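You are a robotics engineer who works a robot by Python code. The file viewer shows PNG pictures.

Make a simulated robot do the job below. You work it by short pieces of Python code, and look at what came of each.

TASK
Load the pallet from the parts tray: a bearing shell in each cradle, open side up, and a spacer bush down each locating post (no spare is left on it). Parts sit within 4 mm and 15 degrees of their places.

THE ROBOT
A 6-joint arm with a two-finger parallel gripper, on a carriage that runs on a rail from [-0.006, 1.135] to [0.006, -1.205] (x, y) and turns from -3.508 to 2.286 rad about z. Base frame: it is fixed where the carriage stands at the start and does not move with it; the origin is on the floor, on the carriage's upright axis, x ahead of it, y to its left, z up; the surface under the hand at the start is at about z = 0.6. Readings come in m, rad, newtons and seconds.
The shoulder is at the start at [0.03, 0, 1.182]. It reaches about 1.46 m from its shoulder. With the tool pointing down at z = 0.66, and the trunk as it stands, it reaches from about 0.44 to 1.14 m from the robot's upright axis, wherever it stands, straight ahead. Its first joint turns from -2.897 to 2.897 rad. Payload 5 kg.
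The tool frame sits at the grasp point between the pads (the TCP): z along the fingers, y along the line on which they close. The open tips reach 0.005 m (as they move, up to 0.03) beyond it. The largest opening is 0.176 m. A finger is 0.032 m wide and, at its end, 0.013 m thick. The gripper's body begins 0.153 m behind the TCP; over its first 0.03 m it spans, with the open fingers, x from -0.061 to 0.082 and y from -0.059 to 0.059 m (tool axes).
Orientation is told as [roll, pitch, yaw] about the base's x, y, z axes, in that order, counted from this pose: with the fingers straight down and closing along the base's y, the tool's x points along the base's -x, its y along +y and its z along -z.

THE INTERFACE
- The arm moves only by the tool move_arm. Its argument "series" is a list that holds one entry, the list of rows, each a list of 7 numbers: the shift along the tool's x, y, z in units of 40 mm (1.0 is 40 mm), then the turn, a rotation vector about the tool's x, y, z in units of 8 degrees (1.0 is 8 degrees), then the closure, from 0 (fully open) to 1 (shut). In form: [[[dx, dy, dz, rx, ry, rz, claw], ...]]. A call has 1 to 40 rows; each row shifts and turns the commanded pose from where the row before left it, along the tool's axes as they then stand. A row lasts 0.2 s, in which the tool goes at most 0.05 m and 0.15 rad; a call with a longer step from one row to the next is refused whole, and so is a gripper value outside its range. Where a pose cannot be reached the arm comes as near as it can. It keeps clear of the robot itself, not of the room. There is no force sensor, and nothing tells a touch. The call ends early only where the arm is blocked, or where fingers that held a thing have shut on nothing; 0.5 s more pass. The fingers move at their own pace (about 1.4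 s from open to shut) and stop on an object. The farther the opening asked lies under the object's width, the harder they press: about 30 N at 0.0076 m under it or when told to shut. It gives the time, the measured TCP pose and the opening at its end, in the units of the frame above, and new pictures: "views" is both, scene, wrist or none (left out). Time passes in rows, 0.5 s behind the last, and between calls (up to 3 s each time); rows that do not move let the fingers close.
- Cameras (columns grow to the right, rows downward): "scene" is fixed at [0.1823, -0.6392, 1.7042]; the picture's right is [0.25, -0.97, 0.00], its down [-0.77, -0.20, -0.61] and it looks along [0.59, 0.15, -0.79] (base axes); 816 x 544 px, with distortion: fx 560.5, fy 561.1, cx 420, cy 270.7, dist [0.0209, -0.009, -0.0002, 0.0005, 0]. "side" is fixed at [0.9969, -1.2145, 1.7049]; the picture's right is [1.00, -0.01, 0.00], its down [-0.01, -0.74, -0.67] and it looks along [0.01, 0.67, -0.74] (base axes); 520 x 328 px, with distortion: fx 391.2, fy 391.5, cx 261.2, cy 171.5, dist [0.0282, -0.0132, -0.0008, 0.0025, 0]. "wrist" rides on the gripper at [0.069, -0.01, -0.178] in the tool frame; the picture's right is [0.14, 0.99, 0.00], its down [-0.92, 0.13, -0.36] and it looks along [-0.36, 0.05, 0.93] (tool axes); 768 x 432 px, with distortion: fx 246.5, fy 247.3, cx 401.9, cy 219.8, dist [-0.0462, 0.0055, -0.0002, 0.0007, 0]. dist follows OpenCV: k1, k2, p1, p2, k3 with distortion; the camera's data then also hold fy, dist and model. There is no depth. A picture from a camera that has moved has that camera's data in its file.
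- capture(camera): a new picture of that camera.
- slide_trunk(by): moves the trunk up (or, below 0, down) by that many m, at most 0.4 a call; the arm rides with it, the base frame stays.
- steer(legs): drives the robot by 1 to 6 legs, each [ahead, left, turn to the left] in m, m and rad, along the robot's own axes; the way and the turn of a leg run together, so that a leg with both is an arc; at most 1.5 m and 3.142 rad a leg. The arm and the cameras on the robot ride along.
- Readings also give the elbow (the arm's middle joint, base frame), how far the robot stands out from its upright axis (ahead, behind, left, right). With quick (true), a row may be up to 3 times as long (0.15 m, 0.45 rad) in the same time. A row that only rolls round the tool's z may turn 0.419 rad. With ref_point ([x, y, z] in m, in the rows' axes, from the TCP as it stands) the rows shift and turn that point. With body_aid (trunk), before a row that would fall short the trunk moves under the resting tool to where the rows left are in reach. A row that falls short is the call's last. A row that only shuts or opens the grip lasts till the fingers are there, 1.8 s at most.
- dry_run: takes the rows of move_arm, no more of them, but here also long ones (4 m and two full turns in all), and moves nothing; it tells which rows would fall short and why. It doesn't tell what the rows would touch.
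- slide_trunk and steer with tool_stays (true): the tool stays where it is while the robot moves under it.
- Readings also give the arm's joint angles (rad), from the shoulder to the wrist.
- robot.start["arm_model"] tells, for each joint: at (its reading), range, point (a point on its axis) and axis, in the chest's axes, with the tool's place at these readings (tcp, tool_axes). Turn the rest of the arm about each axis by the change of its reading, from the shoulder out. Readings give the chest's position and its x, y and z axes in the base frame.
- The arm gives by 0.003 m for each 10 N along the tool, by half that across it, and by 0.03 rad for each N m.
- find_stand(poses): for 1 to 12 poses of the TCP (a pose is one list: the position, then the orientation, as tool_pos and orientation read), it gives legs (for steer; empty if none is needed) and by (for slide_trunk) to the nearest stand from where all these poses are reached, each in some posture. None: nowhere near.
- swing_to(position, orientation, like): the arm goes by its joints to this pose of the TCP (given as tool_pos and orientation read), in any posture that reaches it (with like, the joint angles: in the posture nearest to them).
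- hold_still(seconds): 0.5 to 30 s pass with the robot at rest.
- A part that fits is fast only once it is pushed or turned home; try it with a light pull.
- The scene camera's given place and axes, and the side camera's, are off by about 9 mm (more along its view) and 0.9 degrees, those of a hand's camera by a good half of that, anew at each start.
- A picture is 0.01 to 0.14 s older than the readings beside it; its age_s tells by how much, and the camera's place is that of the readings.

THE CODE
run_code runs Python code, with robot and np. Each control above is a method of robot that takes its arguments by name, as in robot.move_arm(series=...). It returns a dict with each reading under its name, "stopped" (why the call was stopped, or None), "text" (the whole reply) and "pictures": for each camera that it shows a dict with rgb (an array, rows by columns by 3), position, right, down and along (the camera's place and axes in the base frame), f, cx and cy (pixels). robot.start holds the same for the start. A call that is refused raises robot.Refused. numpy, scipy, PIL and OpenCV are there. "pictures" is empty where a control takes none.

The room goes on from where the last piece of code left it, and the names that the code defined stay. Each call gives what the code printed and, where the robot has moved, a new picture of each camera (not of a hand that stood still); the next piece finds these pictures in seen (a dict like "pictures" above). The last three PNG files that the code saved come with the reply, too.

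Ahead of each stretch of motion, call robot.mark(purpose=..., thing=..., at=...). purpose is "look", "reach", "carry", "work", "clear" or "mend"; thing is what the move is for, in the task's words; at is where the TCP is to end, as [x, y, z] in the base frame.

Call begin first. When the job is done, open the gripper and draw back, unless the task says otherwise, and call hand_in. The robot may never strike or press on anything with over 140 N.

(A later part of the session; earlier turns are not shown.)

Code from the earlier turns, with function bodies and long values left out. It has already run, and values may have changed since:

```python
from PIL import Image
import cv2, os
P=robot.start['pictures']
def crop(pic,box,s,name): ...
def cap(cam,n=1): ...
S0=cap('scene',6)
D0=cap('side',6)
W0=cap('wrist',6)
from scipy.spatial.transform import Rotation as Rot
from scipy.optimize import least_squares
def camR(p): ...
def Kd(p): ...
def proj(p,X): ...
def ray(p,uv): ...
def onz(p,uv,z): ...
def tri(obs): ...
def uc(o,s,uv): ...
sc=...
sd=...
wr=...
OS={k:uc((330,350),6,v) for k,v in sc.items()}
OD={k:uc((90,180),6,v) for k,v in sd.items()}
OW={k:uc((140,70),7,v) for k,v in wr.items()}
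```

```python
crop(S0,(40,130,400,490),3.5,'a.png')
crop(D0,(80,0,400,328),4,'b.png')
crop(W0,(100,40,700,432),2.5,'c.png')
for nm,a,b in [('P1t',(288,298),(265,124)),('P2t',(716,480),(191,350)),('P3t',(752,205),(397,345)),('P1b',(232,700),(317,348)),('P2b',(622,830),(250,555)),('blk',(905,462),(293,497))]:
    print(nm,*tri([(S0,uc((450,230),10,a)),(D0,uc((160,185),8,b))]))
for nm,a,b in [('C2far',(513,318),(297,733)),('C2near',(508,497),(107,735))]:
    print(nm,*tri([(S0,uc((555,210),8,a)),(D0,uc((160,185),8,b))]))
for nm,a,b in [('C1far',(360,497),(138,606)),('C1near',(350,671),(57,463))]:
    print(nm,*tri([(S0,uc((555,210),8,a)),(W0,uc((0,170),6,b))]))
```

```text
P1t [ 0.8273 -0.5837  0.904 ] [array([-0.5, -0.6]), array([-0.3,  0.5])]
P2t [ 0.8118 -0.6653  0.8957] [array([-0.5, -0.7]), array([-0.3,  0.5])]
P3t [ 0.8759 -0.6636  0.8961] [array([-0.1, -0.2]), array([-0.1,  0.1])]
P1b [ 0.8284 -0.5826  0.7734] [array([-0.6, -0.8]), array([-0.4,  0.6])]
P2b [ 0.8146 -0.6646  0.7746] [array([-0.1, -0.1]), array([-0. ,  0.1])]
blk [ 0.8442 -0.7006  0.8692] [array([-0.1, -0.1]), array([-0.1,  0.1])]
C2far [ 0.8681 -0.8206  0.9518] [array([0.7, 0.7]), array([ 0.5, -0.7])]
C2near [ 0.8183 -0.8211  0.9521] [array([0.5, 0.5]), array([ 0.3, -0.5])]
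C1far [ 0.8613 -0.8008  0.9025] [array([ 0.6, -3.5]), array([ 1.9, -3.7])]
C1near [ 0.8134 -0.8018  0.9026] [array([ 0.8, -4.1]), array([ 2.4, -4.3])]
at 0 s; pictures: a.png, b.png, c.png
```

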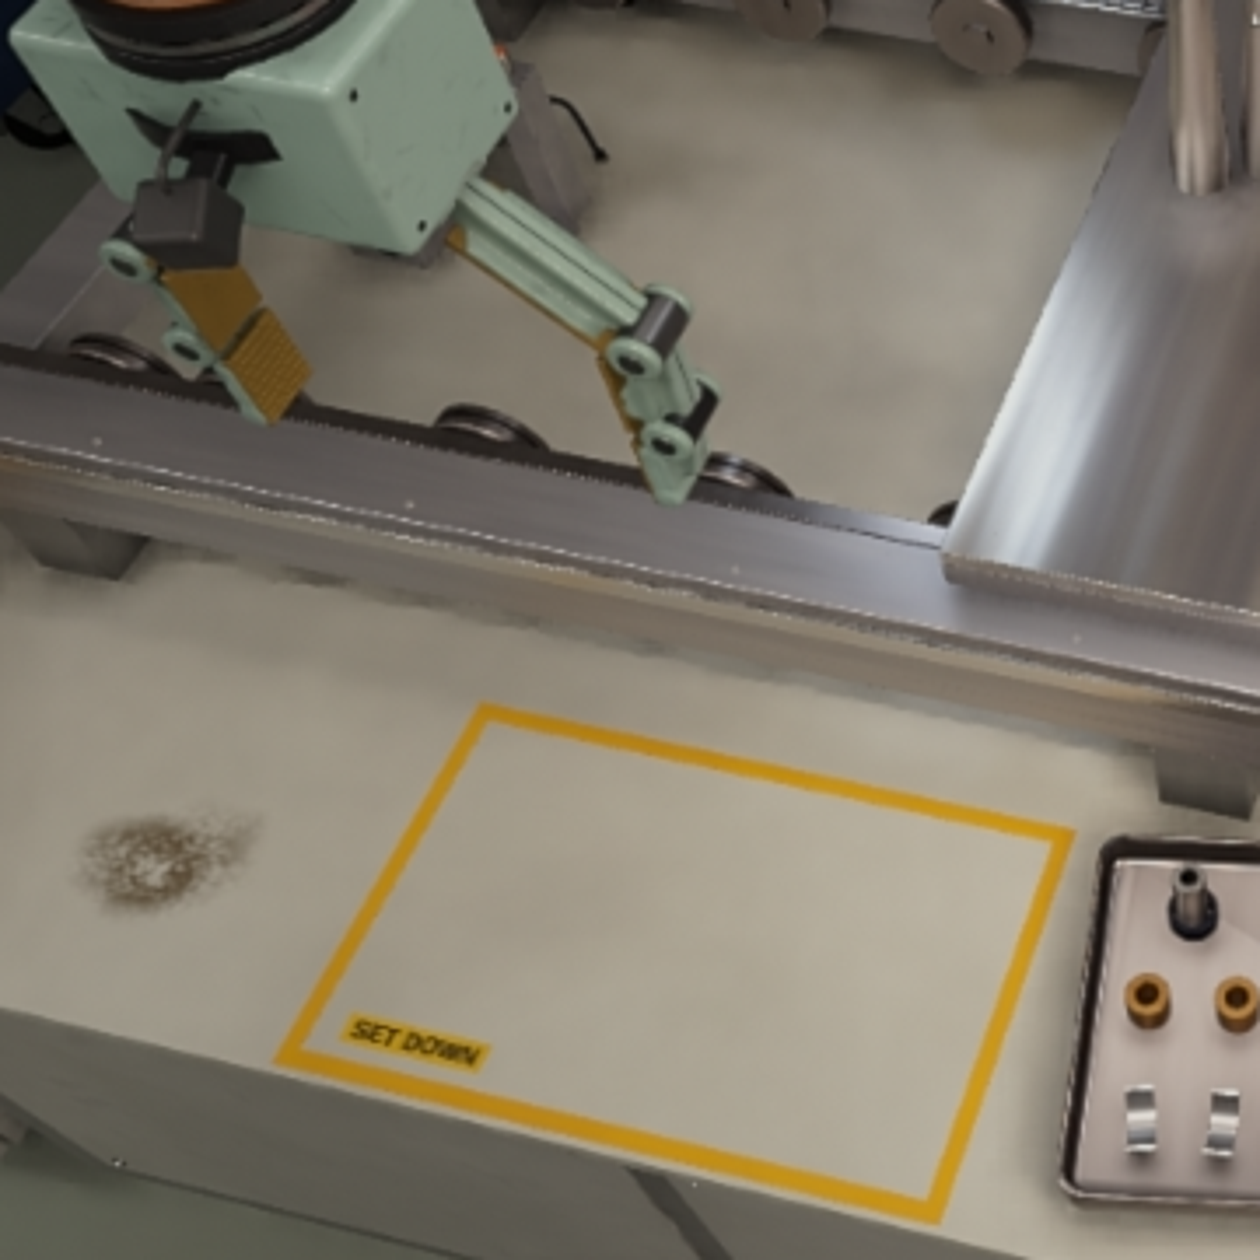

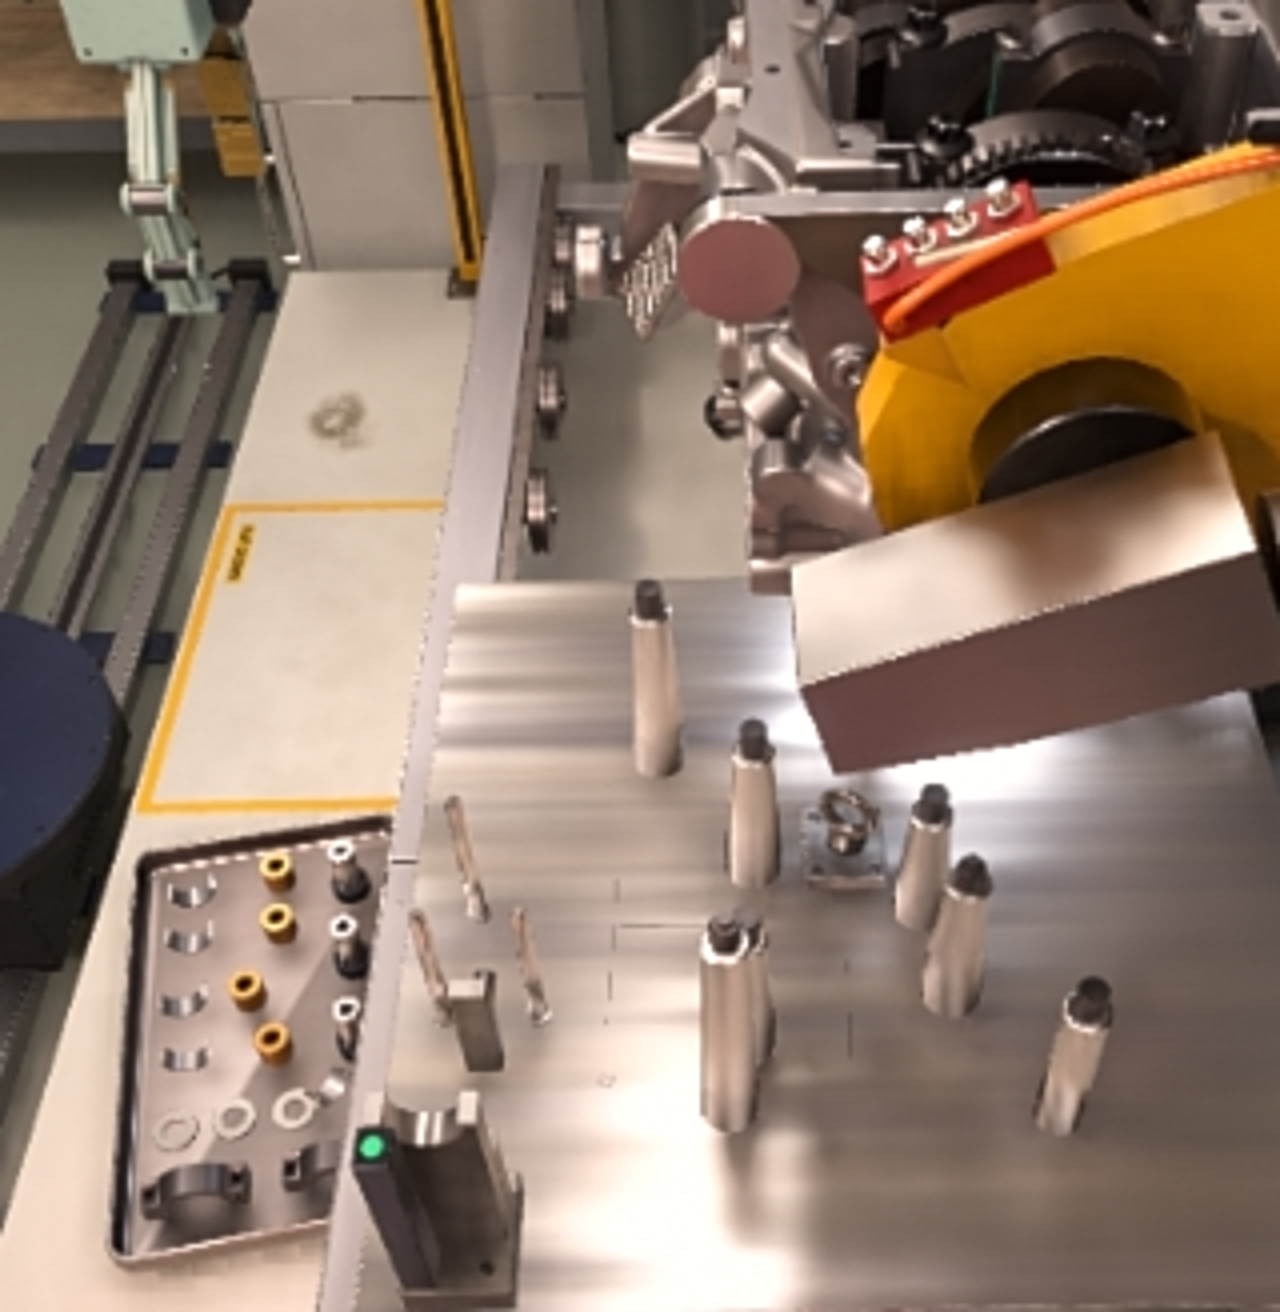

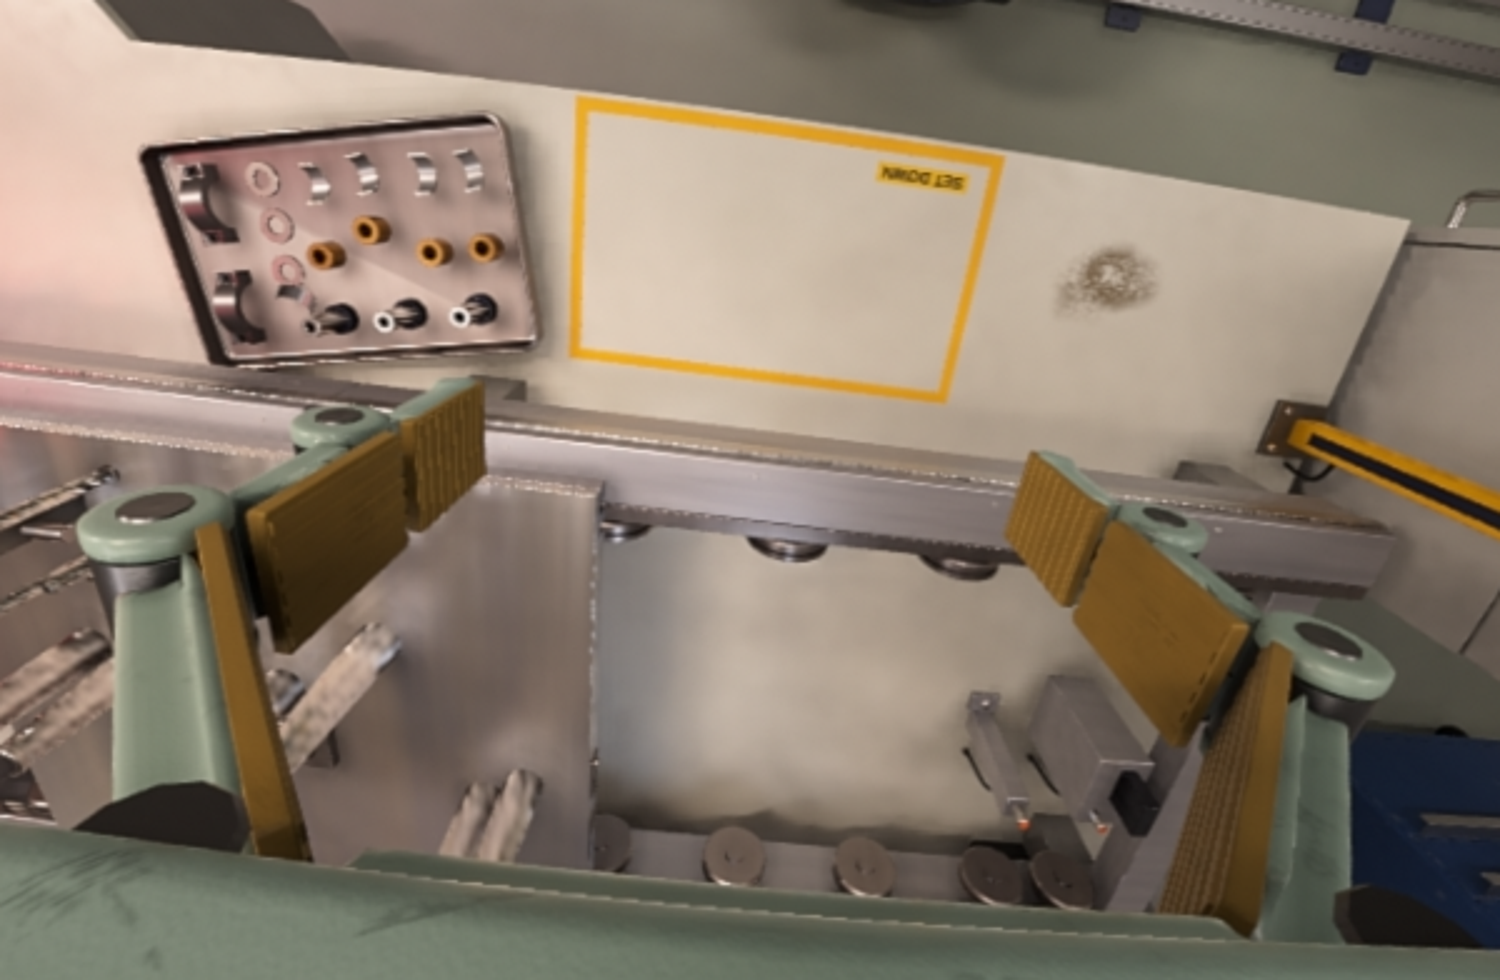

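```python
R0=np.diag([-1.,1,-1])
def toolR(o): return Rot.from_euler('xyz',o).as_matrix()@R0
def corr(p,c):
    q=dict(p); R=camR(p); q['position']=p['position']+R@c[:3]; R2=R@Rot.from_rotvec(c[3:]).as_matrix()
    q['right'],q['down'],q['along']=R2.T; return q
views={'S':dict(p=S0,cam='scene'),'D':dict(p=D0,cam='side'),'W0':dict(p=W0,cam='wrist')}
poses={'0':(np.array(robot.start['tool_pos']),toolR(robot.start['orientation']))}
obs=[]  # view, point, uv, sigma
for k in OS: obs.append(('S',k,OS[k],.3))
for k in OD: obs.append(('D',k,OD[k],.3))
for k in OW: obs.append(('W0',k,OW[k],.3))
def add(v,o,s,d,sig=.5):
    for k,uv in d.items(): obs.append((v,k,uc(o,s,uv),sig))
add('W0',(100,40),2.5,dict(Y1=(577,96),Y2=(1004,156),Y3=(947,403),Y4=(570,357),St=(1109,271),TC=(1410,220)))
add('S',(40,130),3.5,dict(Y1=(940,1224),Y2=(274,1062),Y3=(481,702),Y4=(1076,829),St=(152,869),PC=(944,551)))
add('D',(80,0),4,dict(Y1=(136,813),Y2=(225,504),St=(337,417),PC=(457,587),TC=(289,271)))
add('W0',(100,40),2.5,dict(PC=(601,490)),1)
add('S',(300,80),3.5,dict(Q1=(423,350),Q2=(623,333),Q3=(712,243),Q4=(985,182)),.7)
add('D',(80,0),4,dict(Q1=(648,589),Q2=(754,728),Q3=(934,795),Q4=(1094,988)),.7)
add('S',(450,230),10,dict(P1=(288,298),P2=(716,480),P3=(752,205)),1); add('D',(160,185),8,dict(P1=(265,124),P2=(191,350),P3=(397,345)),.7)
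add('S',(450,230),10,dict(blk=(905,462)),.3); add('D',(160,185),8,dict(blk=(293,497),C2f=(297,733),C2n=(107,735)),.4)
add('S',(555,210),8,dict(C2f=(513,318),C2n=(508,497),C1f=(360,497),C1n=(350,671)),.4)
add('W0',(0,170),6,dict(C1f=(138,606),C1n=(57,463),blk=(492,564)),.5)
# tool-fixed points: (view, name, pose, sign of y, uv, sigma)
tobs=[]
def tadd(v,pose,o,s,d,sig=.5):
    for (k,sg),uv in d.items(): tobs.append((v,k,pose,sg,uc(o,s,uv),sig))
tadd('S','0',(40,130),3.5,{('j2o',-1):(663,443),('j1o',-1):(630,363),('j2o',1):(185,349),('j1o',1):(123,263),('tao',1):(272,424),('tbo',1):(312,374)})
tadd('W0','0',(100,40),2.5,{('j2o',-1):(338,415),('j1o',-1):(155,507),('j2o',1):(1165,516),('j1o',1):(1328,640),('tao',1):(1033,452),('tbo',1):(1004,538),('tao',-1):(484,384),('tbo',-1):(486,473)})
CORR={k:np.zeros(6) for k in('scene','side','wrist')}; PTS={}; TP={}; VC={}
extra=[lambda X,T:[(T['tao'][0]+T['tbo'][0])/.0005,(T['tao'][2]-T['tbo'][2])/.0005,(T['tao'][1]-.088)/.001,(T['tbo'][1]-.088)/.001,(T['tao'][2]-.005)/.002],
       lambda X,T:[(X[a][2]-X[b][2])/.0003 for a,b in[('Y1','Y2'),('Y1','Y3'),('Y1','Y4'),('Y1','St'),('B1','B2'),('B1','B3'),('B1','B4'),('S1','S2'),('S1','S3'),('W1','W2'),('W1','W3'),('C1f','C1n'),('C2f','C2n')]]]
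def V(v): 
    p=corr(views[v]['p'],CORR[views[v]['cam']])
    return corr(p,VC[v]) if v in VC else p
def BA(show=True):
    names=sorted({o[1] for o in obs if sum(q[1]==o[1] for q in obs)>1}); tn=sorted({o[1] for o in tobs})
    wv=[v for v in views if views[v]['cam']=='wrist']
    for n in names:
        if n not in PTS: PTS[n]=tri([(V(o[0]),o[2]) for o in obs if o[1]==n])[0]
    for n in tn: TP.setdefault(n,np.array([0.01,.05,0.]))
    O=[o for o in obs if o[1] in names]
    x0=np.concatenate([CORR[k] for k in CORR]+[VC.get(v,np.zeros(6)) for v in wv]+[PTS[n] for n in names]+[TP[n] for n in tn])
    def unp(x):
        C=dict(zip(CORR,x[:18].reshape(3,6))); i=18+6*len(wv); vc=dict(zip(wv,x[18:i].reshape(-1,6)))
        X=dict(zip(names,x[i:i+3*len(names)].reshape(-1,3))); T=dict(zip(tn,x[i+3*len(names):].reshape(-1,3))); return C,vc,X,T
    def res(x,det=False):
        C,vc,X,T=unp(x); r=[]; out=[]
        for v in views:
            p=corr(views[v]['p'],C[views[v]['cam']])
            if v in vc: p=corr(p,vc[v])
            L=[(o[1],X[o[1]],o[2],o[3]) for o in O if o[0]==v]+[(o[1]+str(o[3]),poses[o[2]][0]+poses[o[2]][1]@(T[o[1]]*[1,o[3],1]),o[4],o[5]) for o in tobs if o[0]==v]
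            if not L: continue
            e=proj(p,[l[1] for l in L])-np.array([l[2] for l in L]); r.append((e/np.array([l[3] for l in L])[:,None]).ravel())
            out+=[(v,l[0],ee,l[3]) for l,ee in zip(L,e)]
        if det: return out
        for k in C: r.append(C[k]/(np.array([.005,.005,.008,.009,.009,.009])*(.6 if k=='wrist' else 1)))
        for k in vc: r.append(vc[k]/np.array([.0005]*3+[.0012]*3))
        for f in extra: r.append(np.array(f(X,T)))
        return np.concatenate(r)
    s=least_squares(res,x0,loss='soft_l1',f_scale=2,x_scale=1e-3)
    C,vc,X,T=unp(s.x); CORR.update(C);VC.update(vc);PTS.update(X);TP.update(T)
    sig=np.sqrt(np.diag(np.linalg.pinv(s.jac.T@s.jac))); global SG; SG=unp(sig)
    if show:
        print('cost',s.cost,'n',len(s.fun)-len(s.x))
        for k in C: print(k,C[k],SG[0][k])
        print('big residuals',[(v,n,np.round(e,1).tolist()) for v,n,e,sg in res(s.x,True) if np.abs(e).max()>2*sg])
BA()
for k in PTS: print(k,PTS[k],SG[2][k])
print(TP)
```

```text
cost 40.12206769398399 n 94
scene [ 0.0075 -0.0108 -0.0008 -0.004   0.0112  0.0081] [0.0033 0.0034 0.0042 0.0039 0.0033 0.0014]
side [ 0.0008 -0.0035  0.0081 -0.0101 -0.0105  0.0018] [0.0034 0.0034 0.0063 0.0026 0.003  0.0034]
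wrist [ 0.0001 -0.0078 -0.0037 -0.0078 -0.0038  0.0061] [0.0008 0.0012 0.002  0.0041 0.0031 0.0016]
big residuals [('S', 'tbo1', [0.0, -1.6]), ('D', 'St', [-0.9, 1.0]), ('W0', 'St', [0.5, 1.3]), ('W0', 'tbo1', [0.0, -1.0])]
B1 [ 0.6147 -0.4364  0.6227] [0.0021 0.0018 0.004 ]
B2 [ 0.6253 -0.488   0.6227] [0.0021 0.0021 0.004 ]
B3 [ 0.6114 -0.5502  0.6226] [0.0021 0.0023 0.004 ]
B4 [ 0.6417 -0.5986  0.6227] [0.0022 0.0026 0.004 ]
C1f [ 0.8636 -0.8197  0.9018] [0.0024 0.0036 0.0031]
C1n [ 0.8148 -0.82    0.9019] [0.0022 0.0036 0.0031]
C2f [ 0.8637 -0.8346  0.9696] [0.0023 0.0036 0.0027]
C2n [ 0.8152 -0.8347  0.9695] [0.0021 0.0036 0.0027]
G [ 0.8193 -0.8591  0.9776] [0.0021 0.0037 0.0027]
P1 [ 0.8238 -0.6032  0.9218] [0.0024 0.0029 0.0036]
P2 [ 0.8086 -0.6827  0.9137] [0.0024 0.0031 0.0036]
P3 [ 0.8708 -0.6818  0.915 ] [0.0026 0.0032 0.0036]
PC [ 0.7756 -0.278   0.7921] [0.0023 0.0017 0.0039]
Q1 [ 0.9458 -0.4667  0.9728] [0.0029 0.0023 0.0034]
Q2 [ 1.0139 -0.566   0.9456] [0.0032 0.0027 0.0035]
Q3 [ 1.1265 -0.6027  0.9234] [0.0038 0.003  0.0038]
Q4 [ 1.1973 -0.7549  0.9433] [0.0041 0.0036 0.0038]
S1 [ 0.677  -0.4455  0.6546] [0.0021 0.0019 0.0038]
S2 [ 0.6907 -0.5196  0.6547] [0.0021 0.0022 0.0038]
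S3 [ 0.7048 -0.5928  0.6546] [0.0022 0.0026 0.0038]
St [0.5589 0.1904 0.5942] [0.0023 0.0031 0.0045]
TC [0.4598 0.4829 0.598 ] [0.003  0.0127 0.0116]
W1 [ 0.6638 -0.6478  0.6013] [0.0024 0.0028 0.0041]
W2 [ 0.6191 -0.6544  0.6013] [0.0023 0.0028 0.0042]
W3 [ 0.5772 -0.6634  0.6012] [0.0022 0.0029 0.0042]
Y1 [ 0.4701 -0.3576  0.5941] [0.0021 0.0016 0.0045]
Y2 [0.4671 0.051  0.5942] [0.0021 0.0022 0.0045]
Y3 [0.7164 0.0542 0.5941] [0.0027 0.0026 0.0045]
Y4 [ 0.7194 -0.3559  0.5942] [0.0027 0.0018 0.0045]
blk [ 0.8401 -0.7176  0.8884] [0.0021 0.003  0.0029]
{'j1o': array([ 0.0175,  0.1068, -0.0886]), 'j2o': array([ 0.0176,  0.1056, -0.0389]), 'tao': array([0.0156, 0.0883, 0.0056]), 'tbo': array([-0.0156,  0.0882,  0.0056])}
at 0 s; pictures: none, as the robot has not moved
```

```python
print(robot.find_stand(poses=[[0.84,-0.83,1.03,0,0,-1.57],[0.55,-0.5,0.64,0,0,-1.39],[0.87,-0.68,0.83,0,0,0.3]])['text'])
robot.mark(purpose='reach',thing='bearing shell',at=[0.622,-0.468,1.06])
r=robot.steer(legs=[[0,-0.30,0]]); print(r['text'])
W1=cap('wrist',6); S1=cap('scene',6); D1=cap('side',6)
print({a:b for a,b in W1.items() if a!='rgb'})
crop(W1,(260,80,450,220),7,'a.png')
crop(W1,(0,180,400,400),3.5,'b.png')
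```

```text
legs: [[0.0024, -0.452, 0.0]]
by: 0.0
clock: 2.2
tool_pos: [0.6231, -0.4672, 1.0603]
orientation: [0.002, 0.0, 0.0]
finger_gap: 0.1759
joint angles: [0.278, 0.428, 0.0, 2.108, 0.002, 0.606, -0.279]
elbow: [0.3299, -0.3832, 1.7514]
trunk travel left (down, up): [-0.149, 0.201]
robot x, y, heading: [0.0023, -0.2968, 0.003]
stands out: [0.689, 0.247, 1.665, 1.137]
chest position: [0.0001, -0.2985, 1.1826]
chest axes: [[1.0, -0.0001, 0.0001], [0.0001, 1.0, -0.0001], [-0.0001, 0.0001, 1.0]]
{'position': array([ 0.5556, -0.4765,  1.2392]), 'right': array([-0.1385,  0.9903,  0.0006]), 'down': array([0.9231, 0.1289, 0.3623]), 'along': array([ 0.3587,  0.0507, -0.9321]), 'f': 246.5, 'cx': 401.9, 'cy': 219.8, 'fy': 247.3, 'dist': array([-0.0462,  0.0055, -0.0002,  0.0007,  0.    ]), 'model': 'radial', 'age_s': 0.028}
at 2 s; pictures: scene, wrist, side, a.png, b.png
```

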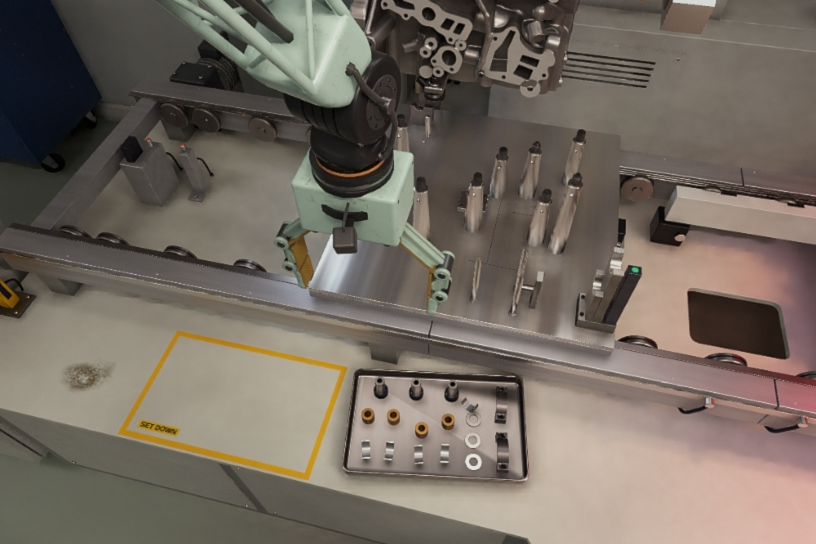

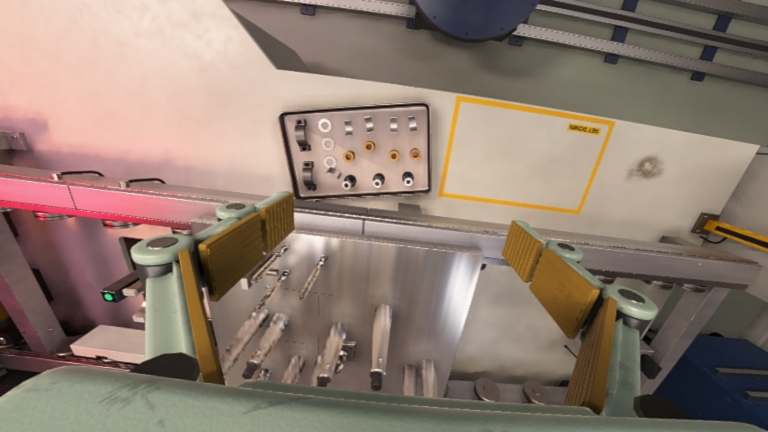

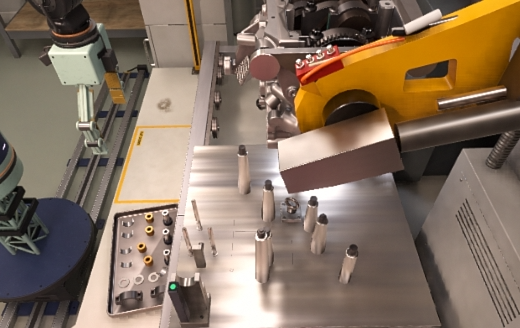

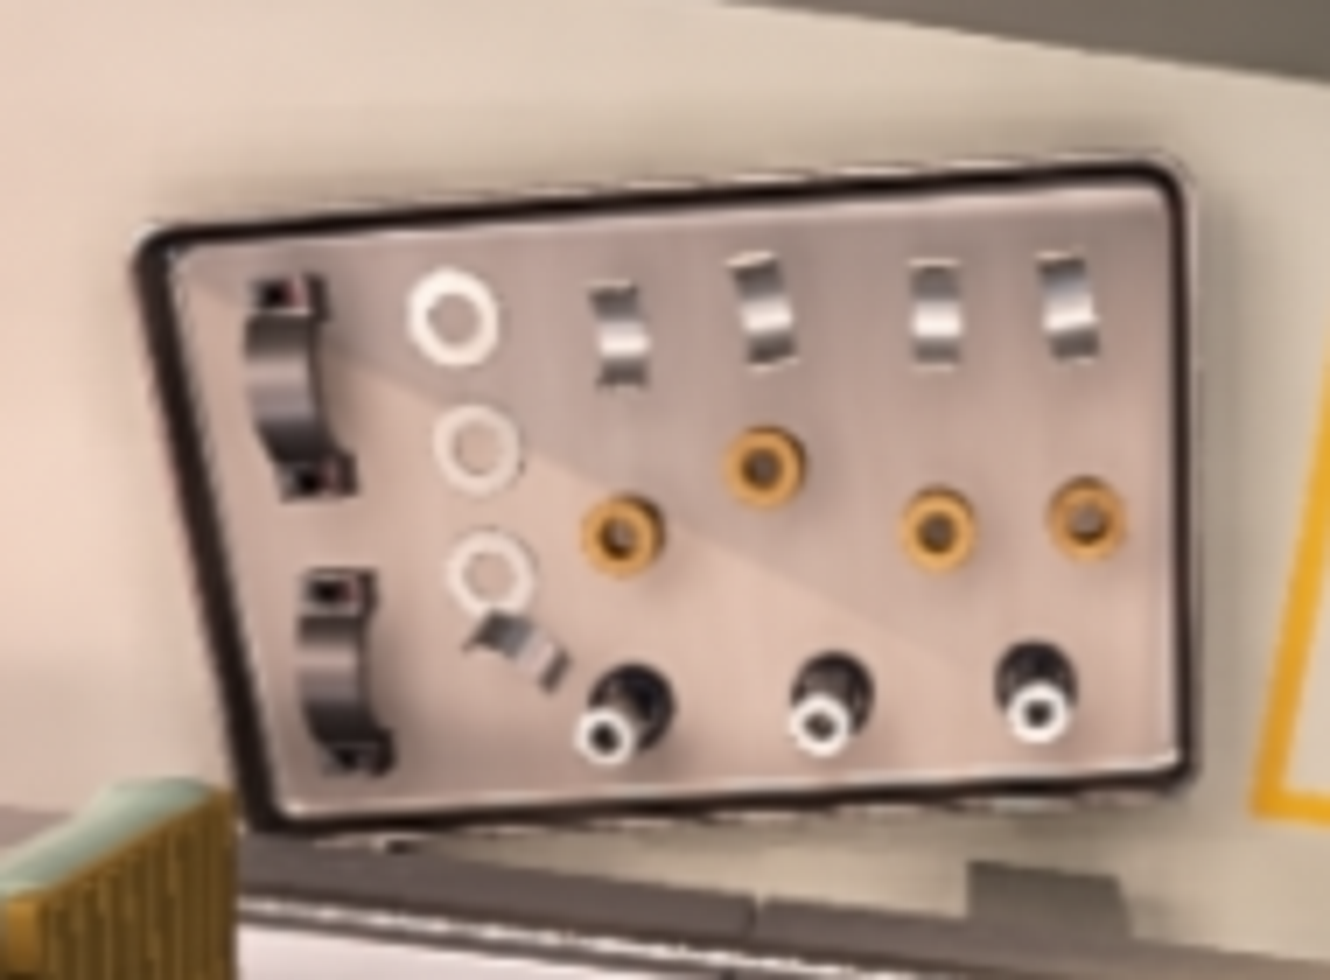

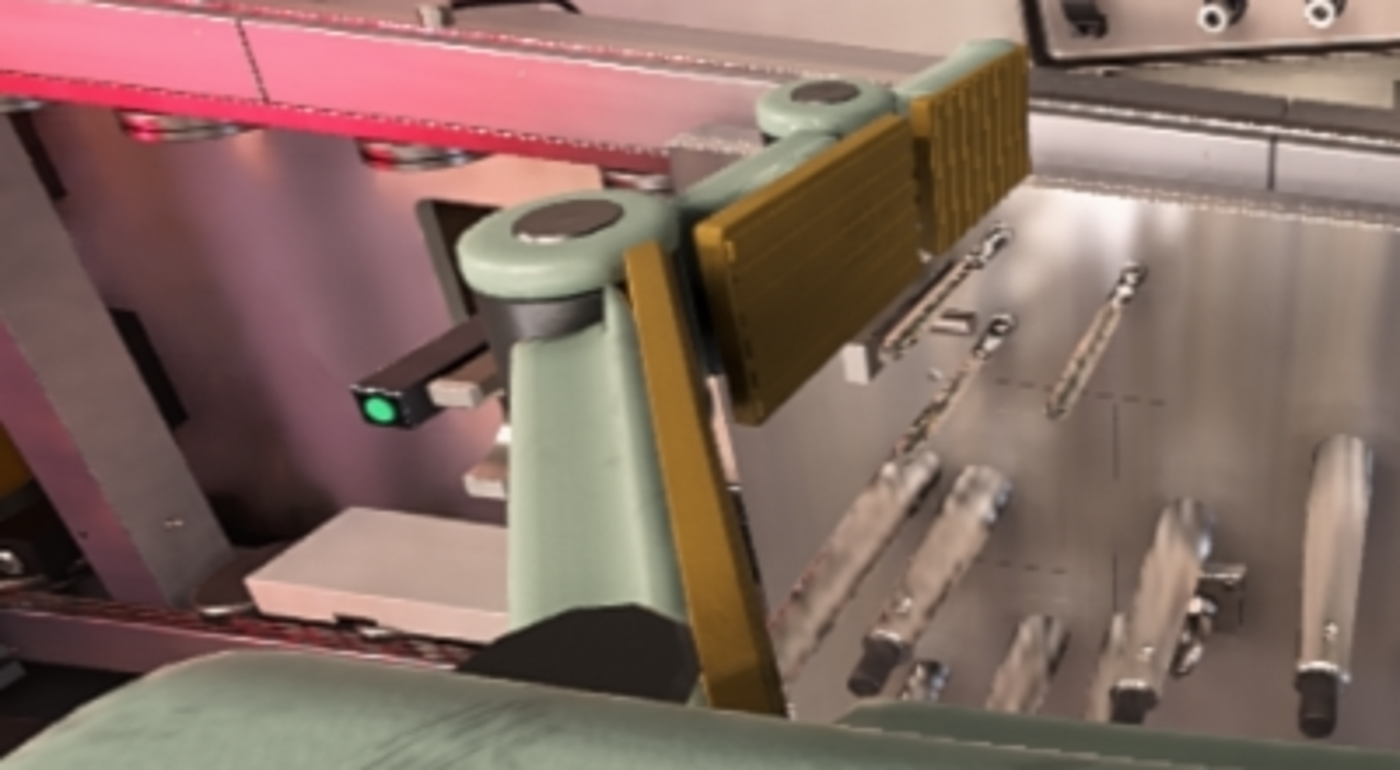

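```python
views['W1']=dict(p=W1,cam='wrist'); poses['1']=(np.array(r['tool_pos']),toolR(r['orientation']))
add('W1',(260,80),7,dict(B1=(1087,521),B2=(938,532),B3=(762,468),B4=(619,537),S1=(1038,712),S2=(820,724),S3=(605,736),W1=(490,575),W2=(477,448),W3=(453,318)),.3)
add('W1',(260,80),7,dict(Y4=(1250,816)))
add('W1',(0,180),3.5,dict(G=(379,409),C2n=(455,393),blk=(857,363)),.5)
add('W1',(0,180),3.5,dict(P1=(1056,408),Q1=(1317,724)),1)
crop(W1,(420,70,768,280),4,'a.png')
crop(S1,(260,130,480,330),6,'b.png')
crop(D1,(30,20,150,170),7,'c.png')
```

```text
at 2 s; pictures: a.png, b.png, c.png
```

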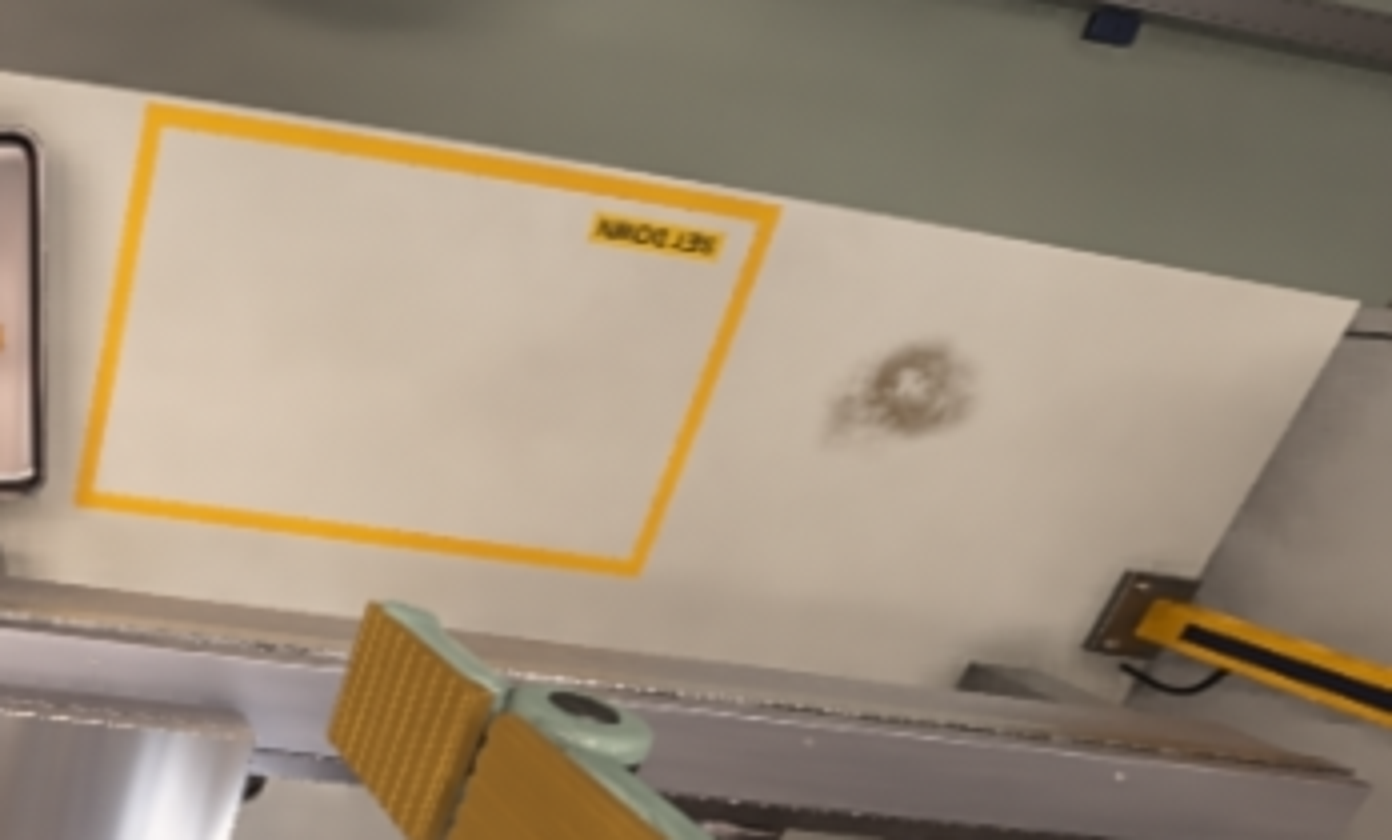

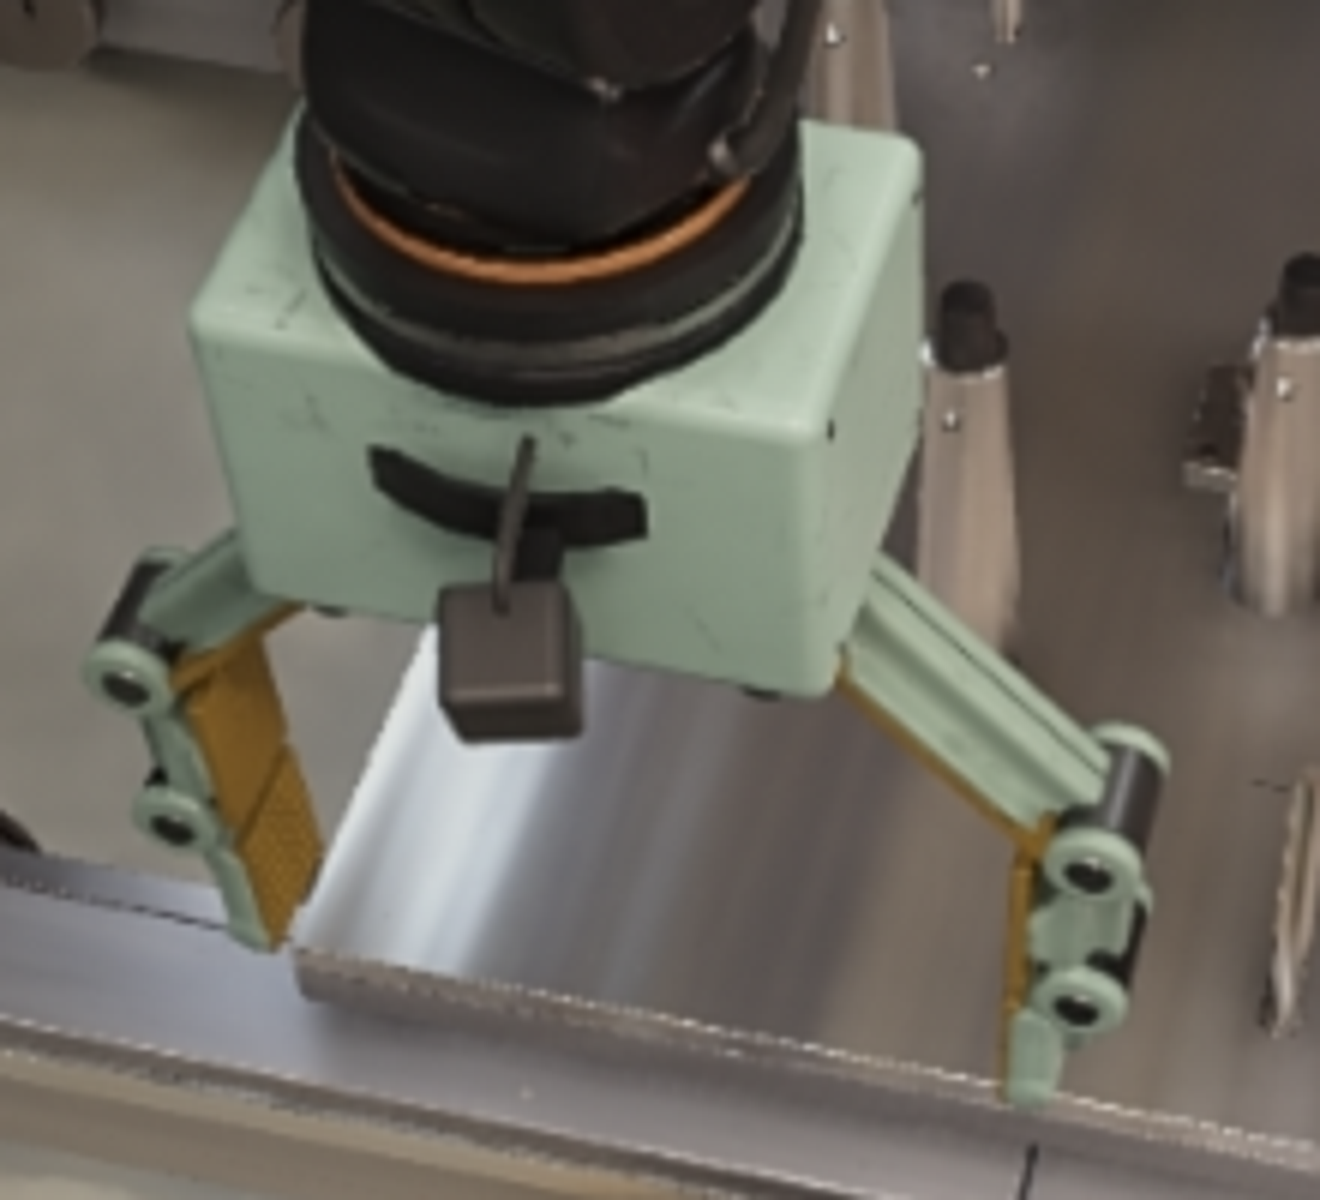

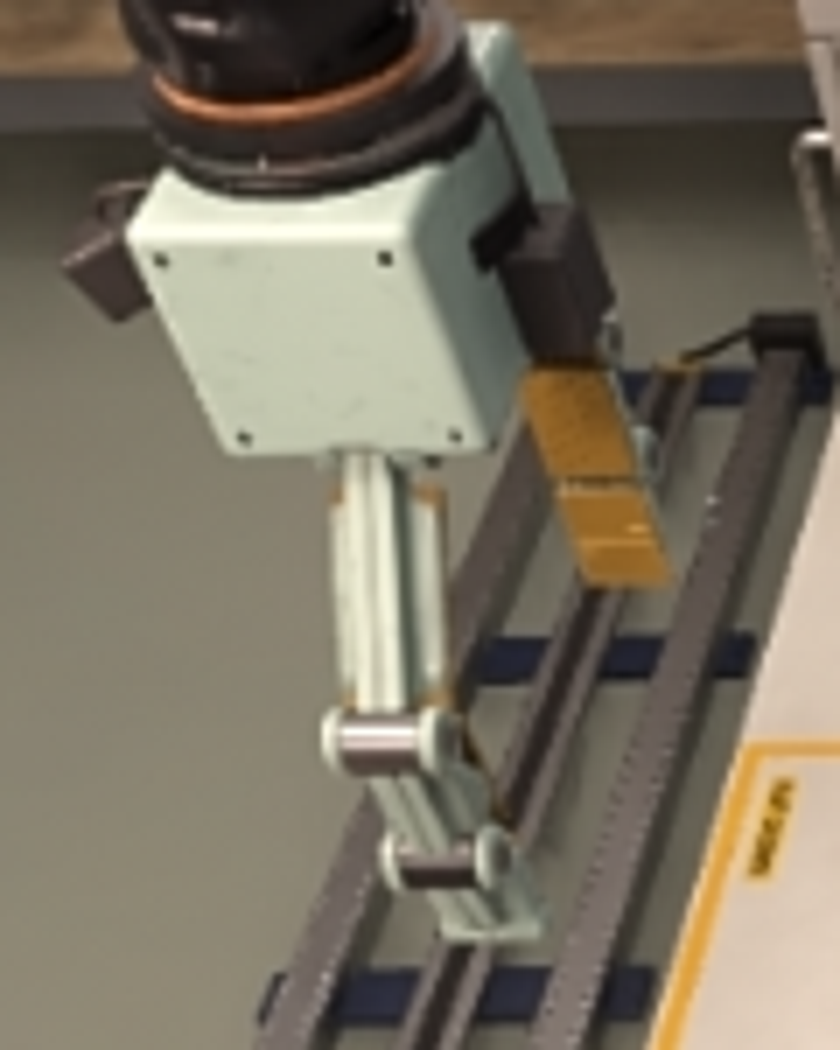

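```python
add('W1',(420,70),4,dict(Y1=(147,101),Y2=(782,207),Y3=(639,577),St=(910,383),TC=(1361,301)))
tadd('S','1',(260,130),6,{('j2o',-1):(1075,1009),('j1o',-1):(1087,873),('j2o',1):(172,826),('j1o',1):(124,686),('tao',1):(277,950)})
tadd('D','1',(30,20),7,{('tao',1):(590,587),('tbo',1):(673,585)})
add('S',(330,350),6,dict(H1f=(213,546),H1n=(216,650),H2f=(360,552),H2n=(347,657),H3f=(531,574),H3n=(535,679),H4f=(692,569),H4n=(686,673)))
add('W1',(260,80),7,dict(H1n=(1061,257),H1f=(1074,359),H2n=(935,261),H2f=(937,366),H3n=(753,259),H3f=(773,365),H4n=(613,286),H4f=(623,387)))
add('W0',(140,70),7,dict(H1n=(1012,213),H1f=(1043,322),H2n=(886,222),H2f=(905,332),H3n=(709,224),H3f=(742,331),H4n=(577,251),H4f=(601,358)))
BA()
for k in PTS: print(k,PTS[k],SG[2][k])
print(TP)
for i in '1234':
    d=PTS['H'+i+'f']-PTS['H'+i+'n']; print(i,(PTS['H'+i+'f']+PTS['H'+i+'n'])/2,np.linalg.norm(d),np.degrees(np.arctan2(d[1],d[0])))
# engine's nearest parts, tray rim
print(tri([(V('S'),uc((300,80),3.5,(200,40))),(V('D'),uc((80,0),4,(590,255)))]))
print(tri([(V('S'),np.array([381,84.])),(V('D'),uc((80,0),4,(650,280)))]))
print(tri([(V('S'),uc((330,350),6,(88,720))),(V('W1'),uc((260,80),7,(1183,165))),(V('W0'),uc((140,70),7,(1105,112)))]))
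print(tri([(V('S'),uc((330,350),6,(1180,775))),(V('W1'),uc((260,80),7,(140,235))),(V('W0'),uc((140,70),7,(112,205)))]))
```

```text
cost 51.73452974984814 n 174
scene [ 0.008  -0.0107 -0.0025 -0.0043  0.011   0.0088] [0.0017 0.003  0.0022 0.0035 0.0021 0.001 ]
side [-0.0005 -0.0044  0.0051 -0.0102 -0.0104  0.0022] [0.0026 0.0024 0.0034 0.002  0.0027 0.003 ]
wrist [ 0.0005 -0.0076 -0.0048 -0.0057 -0.0046  0.0069] [0.0006 0.0011 0.002  0.0035 0.0019 0.0013]
big residuals [('S', 'tbo1', [0.1, -1.4]), ('D', 'St', [-1.0, 1.1]), ('W0', 'St', [0.6, 1.2]), ('W0', 'PC', [-2.1, 1.8]), ('W0', 'tbo1', [-0.0, -1.1])]
B1 [ 0.6132 -0.4369  0.6244] [0.0016 0.0009 0.0024]
B2 [ 0.6237 -0.4884  0.6244] [0.0017 0.001  0.0024]
B3 [ 0.6099 -0.5507  0.6244] [0.0017 0.0011 0.0024]
B4 [ 0.6399 -0.599   0.6244] [0.0017 0.0012 0.0024]
C1f [ 0.8622 -0.8202  0.9031] [0.0014 0.0015 0.0024]
C1n [ 0.8133 -0.8206  0.9031] [0.0013 0.0014 0.0024]
C2f [ 0.8622 -0.8351  0.9706] [0.0013 0.0014 0.0023]
C2n [ 0.8133 -0.8352  0.9706] [0.0011 0.0013 0.0023]
G [ 0.8176 -0.8596  0.9791] [0.0011 0.0013 0.0023]
P1 [ 0.8221 -0.6038  0.9234] [0.0016 0.0013 0.0027]
P2 [ 0.807  -0.6833  0.9153] [0.0017 0.0017 0.0032]
P3 [ 0.8693 -0.6823  0.9164] [0.0018 0.0018 0.0032]
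PC [ 0.7742 -0.2786  0.7939] [0.0017 0.0015 0.0031]
Q1 [ 0.9443 -0.4677  0.9749] [0.0019 0.0013 0.0028]
Q2 [ 1.0125 -0.5666  0.947 ] [0.0021 0.0016 0.0032]
Q3 [ 1.1253 -0.6033  0.9245] [0.0024 0.0018 0.0035]
Q4 [ 1.1963 -0.7555  0.9442] [0.0025 0.0019 0.0035]
S1 [ 0.6754 -0.4461  0.6562] [0.0016 0.0009 0.0024]
S2 [ 0.6892 -0.5201  0.6563] [0.0016 0.001  0.0024]
S3 [ 0.7031 -0.5934  0.6562] [0.0016 0.0011 0.0024]
St [0.5574 0.189  0.5966] [0.0019 0.0018 0.0028]
TC [0.4587 0.4816 0.5992] [0.0022 0.0069 0.0063]
W1 [ 0.6621 -0.6485  0.6031] [0.0018 0.0013 0.0025]
W2 [ 0.6176 -0.655   0.6031] [0.0018 0.0012 0.0025]
W3 [ 0.5754 -0.6642  0.6031] [0.0018 0.0012 0.0025]
Y1 [ 0.4683 -0.3581  0.5966] [0.0018 0.001  0.0028]
Y2 [0.466  0.0503 0.5966] [0.0018 0.0013 0.0028]
Y3 [0.7148 0.0531 0.5966] [0.0021 0.0016 0.0028]
Y4 [ 0.7177 -0.3563  0.5966] [0.0021 0.0011 0.0028]
blk [ 0.8387 -0.718   0.8895] [0.0012 0.0012 0.0023]
H1f [ 0.5614 -0.4481  0.6159] [0.0018 0.0011 0.0032]
H1n [ 0.529  -0.4582  0.6146] [0.0018 0.0011 0.0031]
H2f [ 0.5701 -0.4954  0.6169] [0.0018 0.0011 0.0031]
H2n [ 0.5362 -0.5004  0.616 ] [0.0018 0.0011 0.0031]
H3f [ 0.5764 -0.552   0.6168] [0.0018 0.0012 0.0031]
H3n [ 0.5436 -0.5614  0.6158] [0.0018 0.0012 0.0031]
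H4f [ 0.5906 -0.6032  0.6163] [0.0018 0.0014 0.0031]
H4n [ 0.5573 -0.6085  0.6153] [0.0018 0.0013 0.0031]
{'j1o': array([ 0.0178,  0.107 , -0.0895]), 'j2o': array([ 0.018 ,  0.1059, -0.0396]), 'tao': array([0.0157, 0.0889, 0.006 ]), 'tbo': array([-0.0157,  0.0888,  0.0061])}
1 [ 0.5452 -0.4531  0.6152] 0.033950149897577796 17.434254184952476
2 [ 0.5532 -0.4979  0.6164] 0.03423758622880352 8.39059374310638
3 [ 0.56   -0.5567  0.6163] 0.03420029344756173 16.018041557294126
4 [ 0.5739 -0.6058  0.6158] 0.03366662888131485 9.110955681258105
(array([ 0.9164, -0.3696,  1.1677]), [array([0.7, 1.5]), array([ 0.3, -1. ])])
(array([ 0.9525, -0.3981,  1.1646]), [array([-0.2, -0.5]), array([-0.1,  0.3])])
(array([ 0.4959, -0.4243,  0.6205]), [array([-0.7, -0.2]), array([-0.8, -0.4]), array([0.2, 0.3])])
(array([ 0.5601, -0.7671,  0.6215]), [array([-0.5,  0.2]), array([-0.5, -0.3]), array([0.2, 0.5])])
at 2 s; pictures: none, as the robot has not moved
```

```python
def rect(p,o,eu,ev,hu,hv,mm=10,grid=.01):
    # ortho view of plane through o; eu to the right, ev up
    nu,nv=int(2*hu*1000*mm),int(2*hv*1000*mm)
    u=(np.arange(nu)+.5)/1000/mm-hu; v=hv-(np.arange(nv)+.5)/1000/mm
    U,Vv=np.meshgrid(u,v); X=np.array(o)+U.reshape(-1,1)*np.array(eu)+Vv.reshape(-1,1)*np.array(ev)
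    uv=proj(p,X).astype(np.float32).reshape(nv,nu,2)
    im=cv2.remap(np.ascontiguousarray(p['rgb']),uv[...,0],uv[...,1],cv2.INTER_CUBIC)
    if grid:
        for a in np.arange(-int(hu/grid),int(hu/grid)+1):
            for b in np.arange(-int(hv/grid),int(hv/grid)+1):
                c=(int((a*grid+hu)*1000*mm),int((hv-b*grid)*1000*mm)); cv2.drawMarker(im,c,(255,0,0) if a==0 and b==0 else (0,255,255),cv2.MARKER_CROSS,11 if a==0 and b==0 else 5,1)
    return im
def save(ims,name): Image.fromarray(np.hstack(ims) if isinstance(ims,list) else ims).save(name)
ex,ey,ez=np.eye(3)
c1=(PTS['C1f']+PTS['C1n'])/2; c2=(PTS['C2f']+PTS['C2n'])/2
save([rect(V('W0'),c1+ey*.007,ex,ez,.04,.03,8),rect(V('D'),c2-ey*.007,ex,ez,.04,.03,8)],'a.png')
save([rect(V('S'),c1,ex,ey,.04,.04,8),rect(V('S'),c2,ex,ey,.04,.04,8)],'b.png')
save([rect(V('W0'),c1,ex,ey,.04,.04,8),rect(V('D'),c2,ex,ey,.04,.04,8)],'c.png')
```

```text
at 2 s; pictures: a.png, b.png, c.png
```

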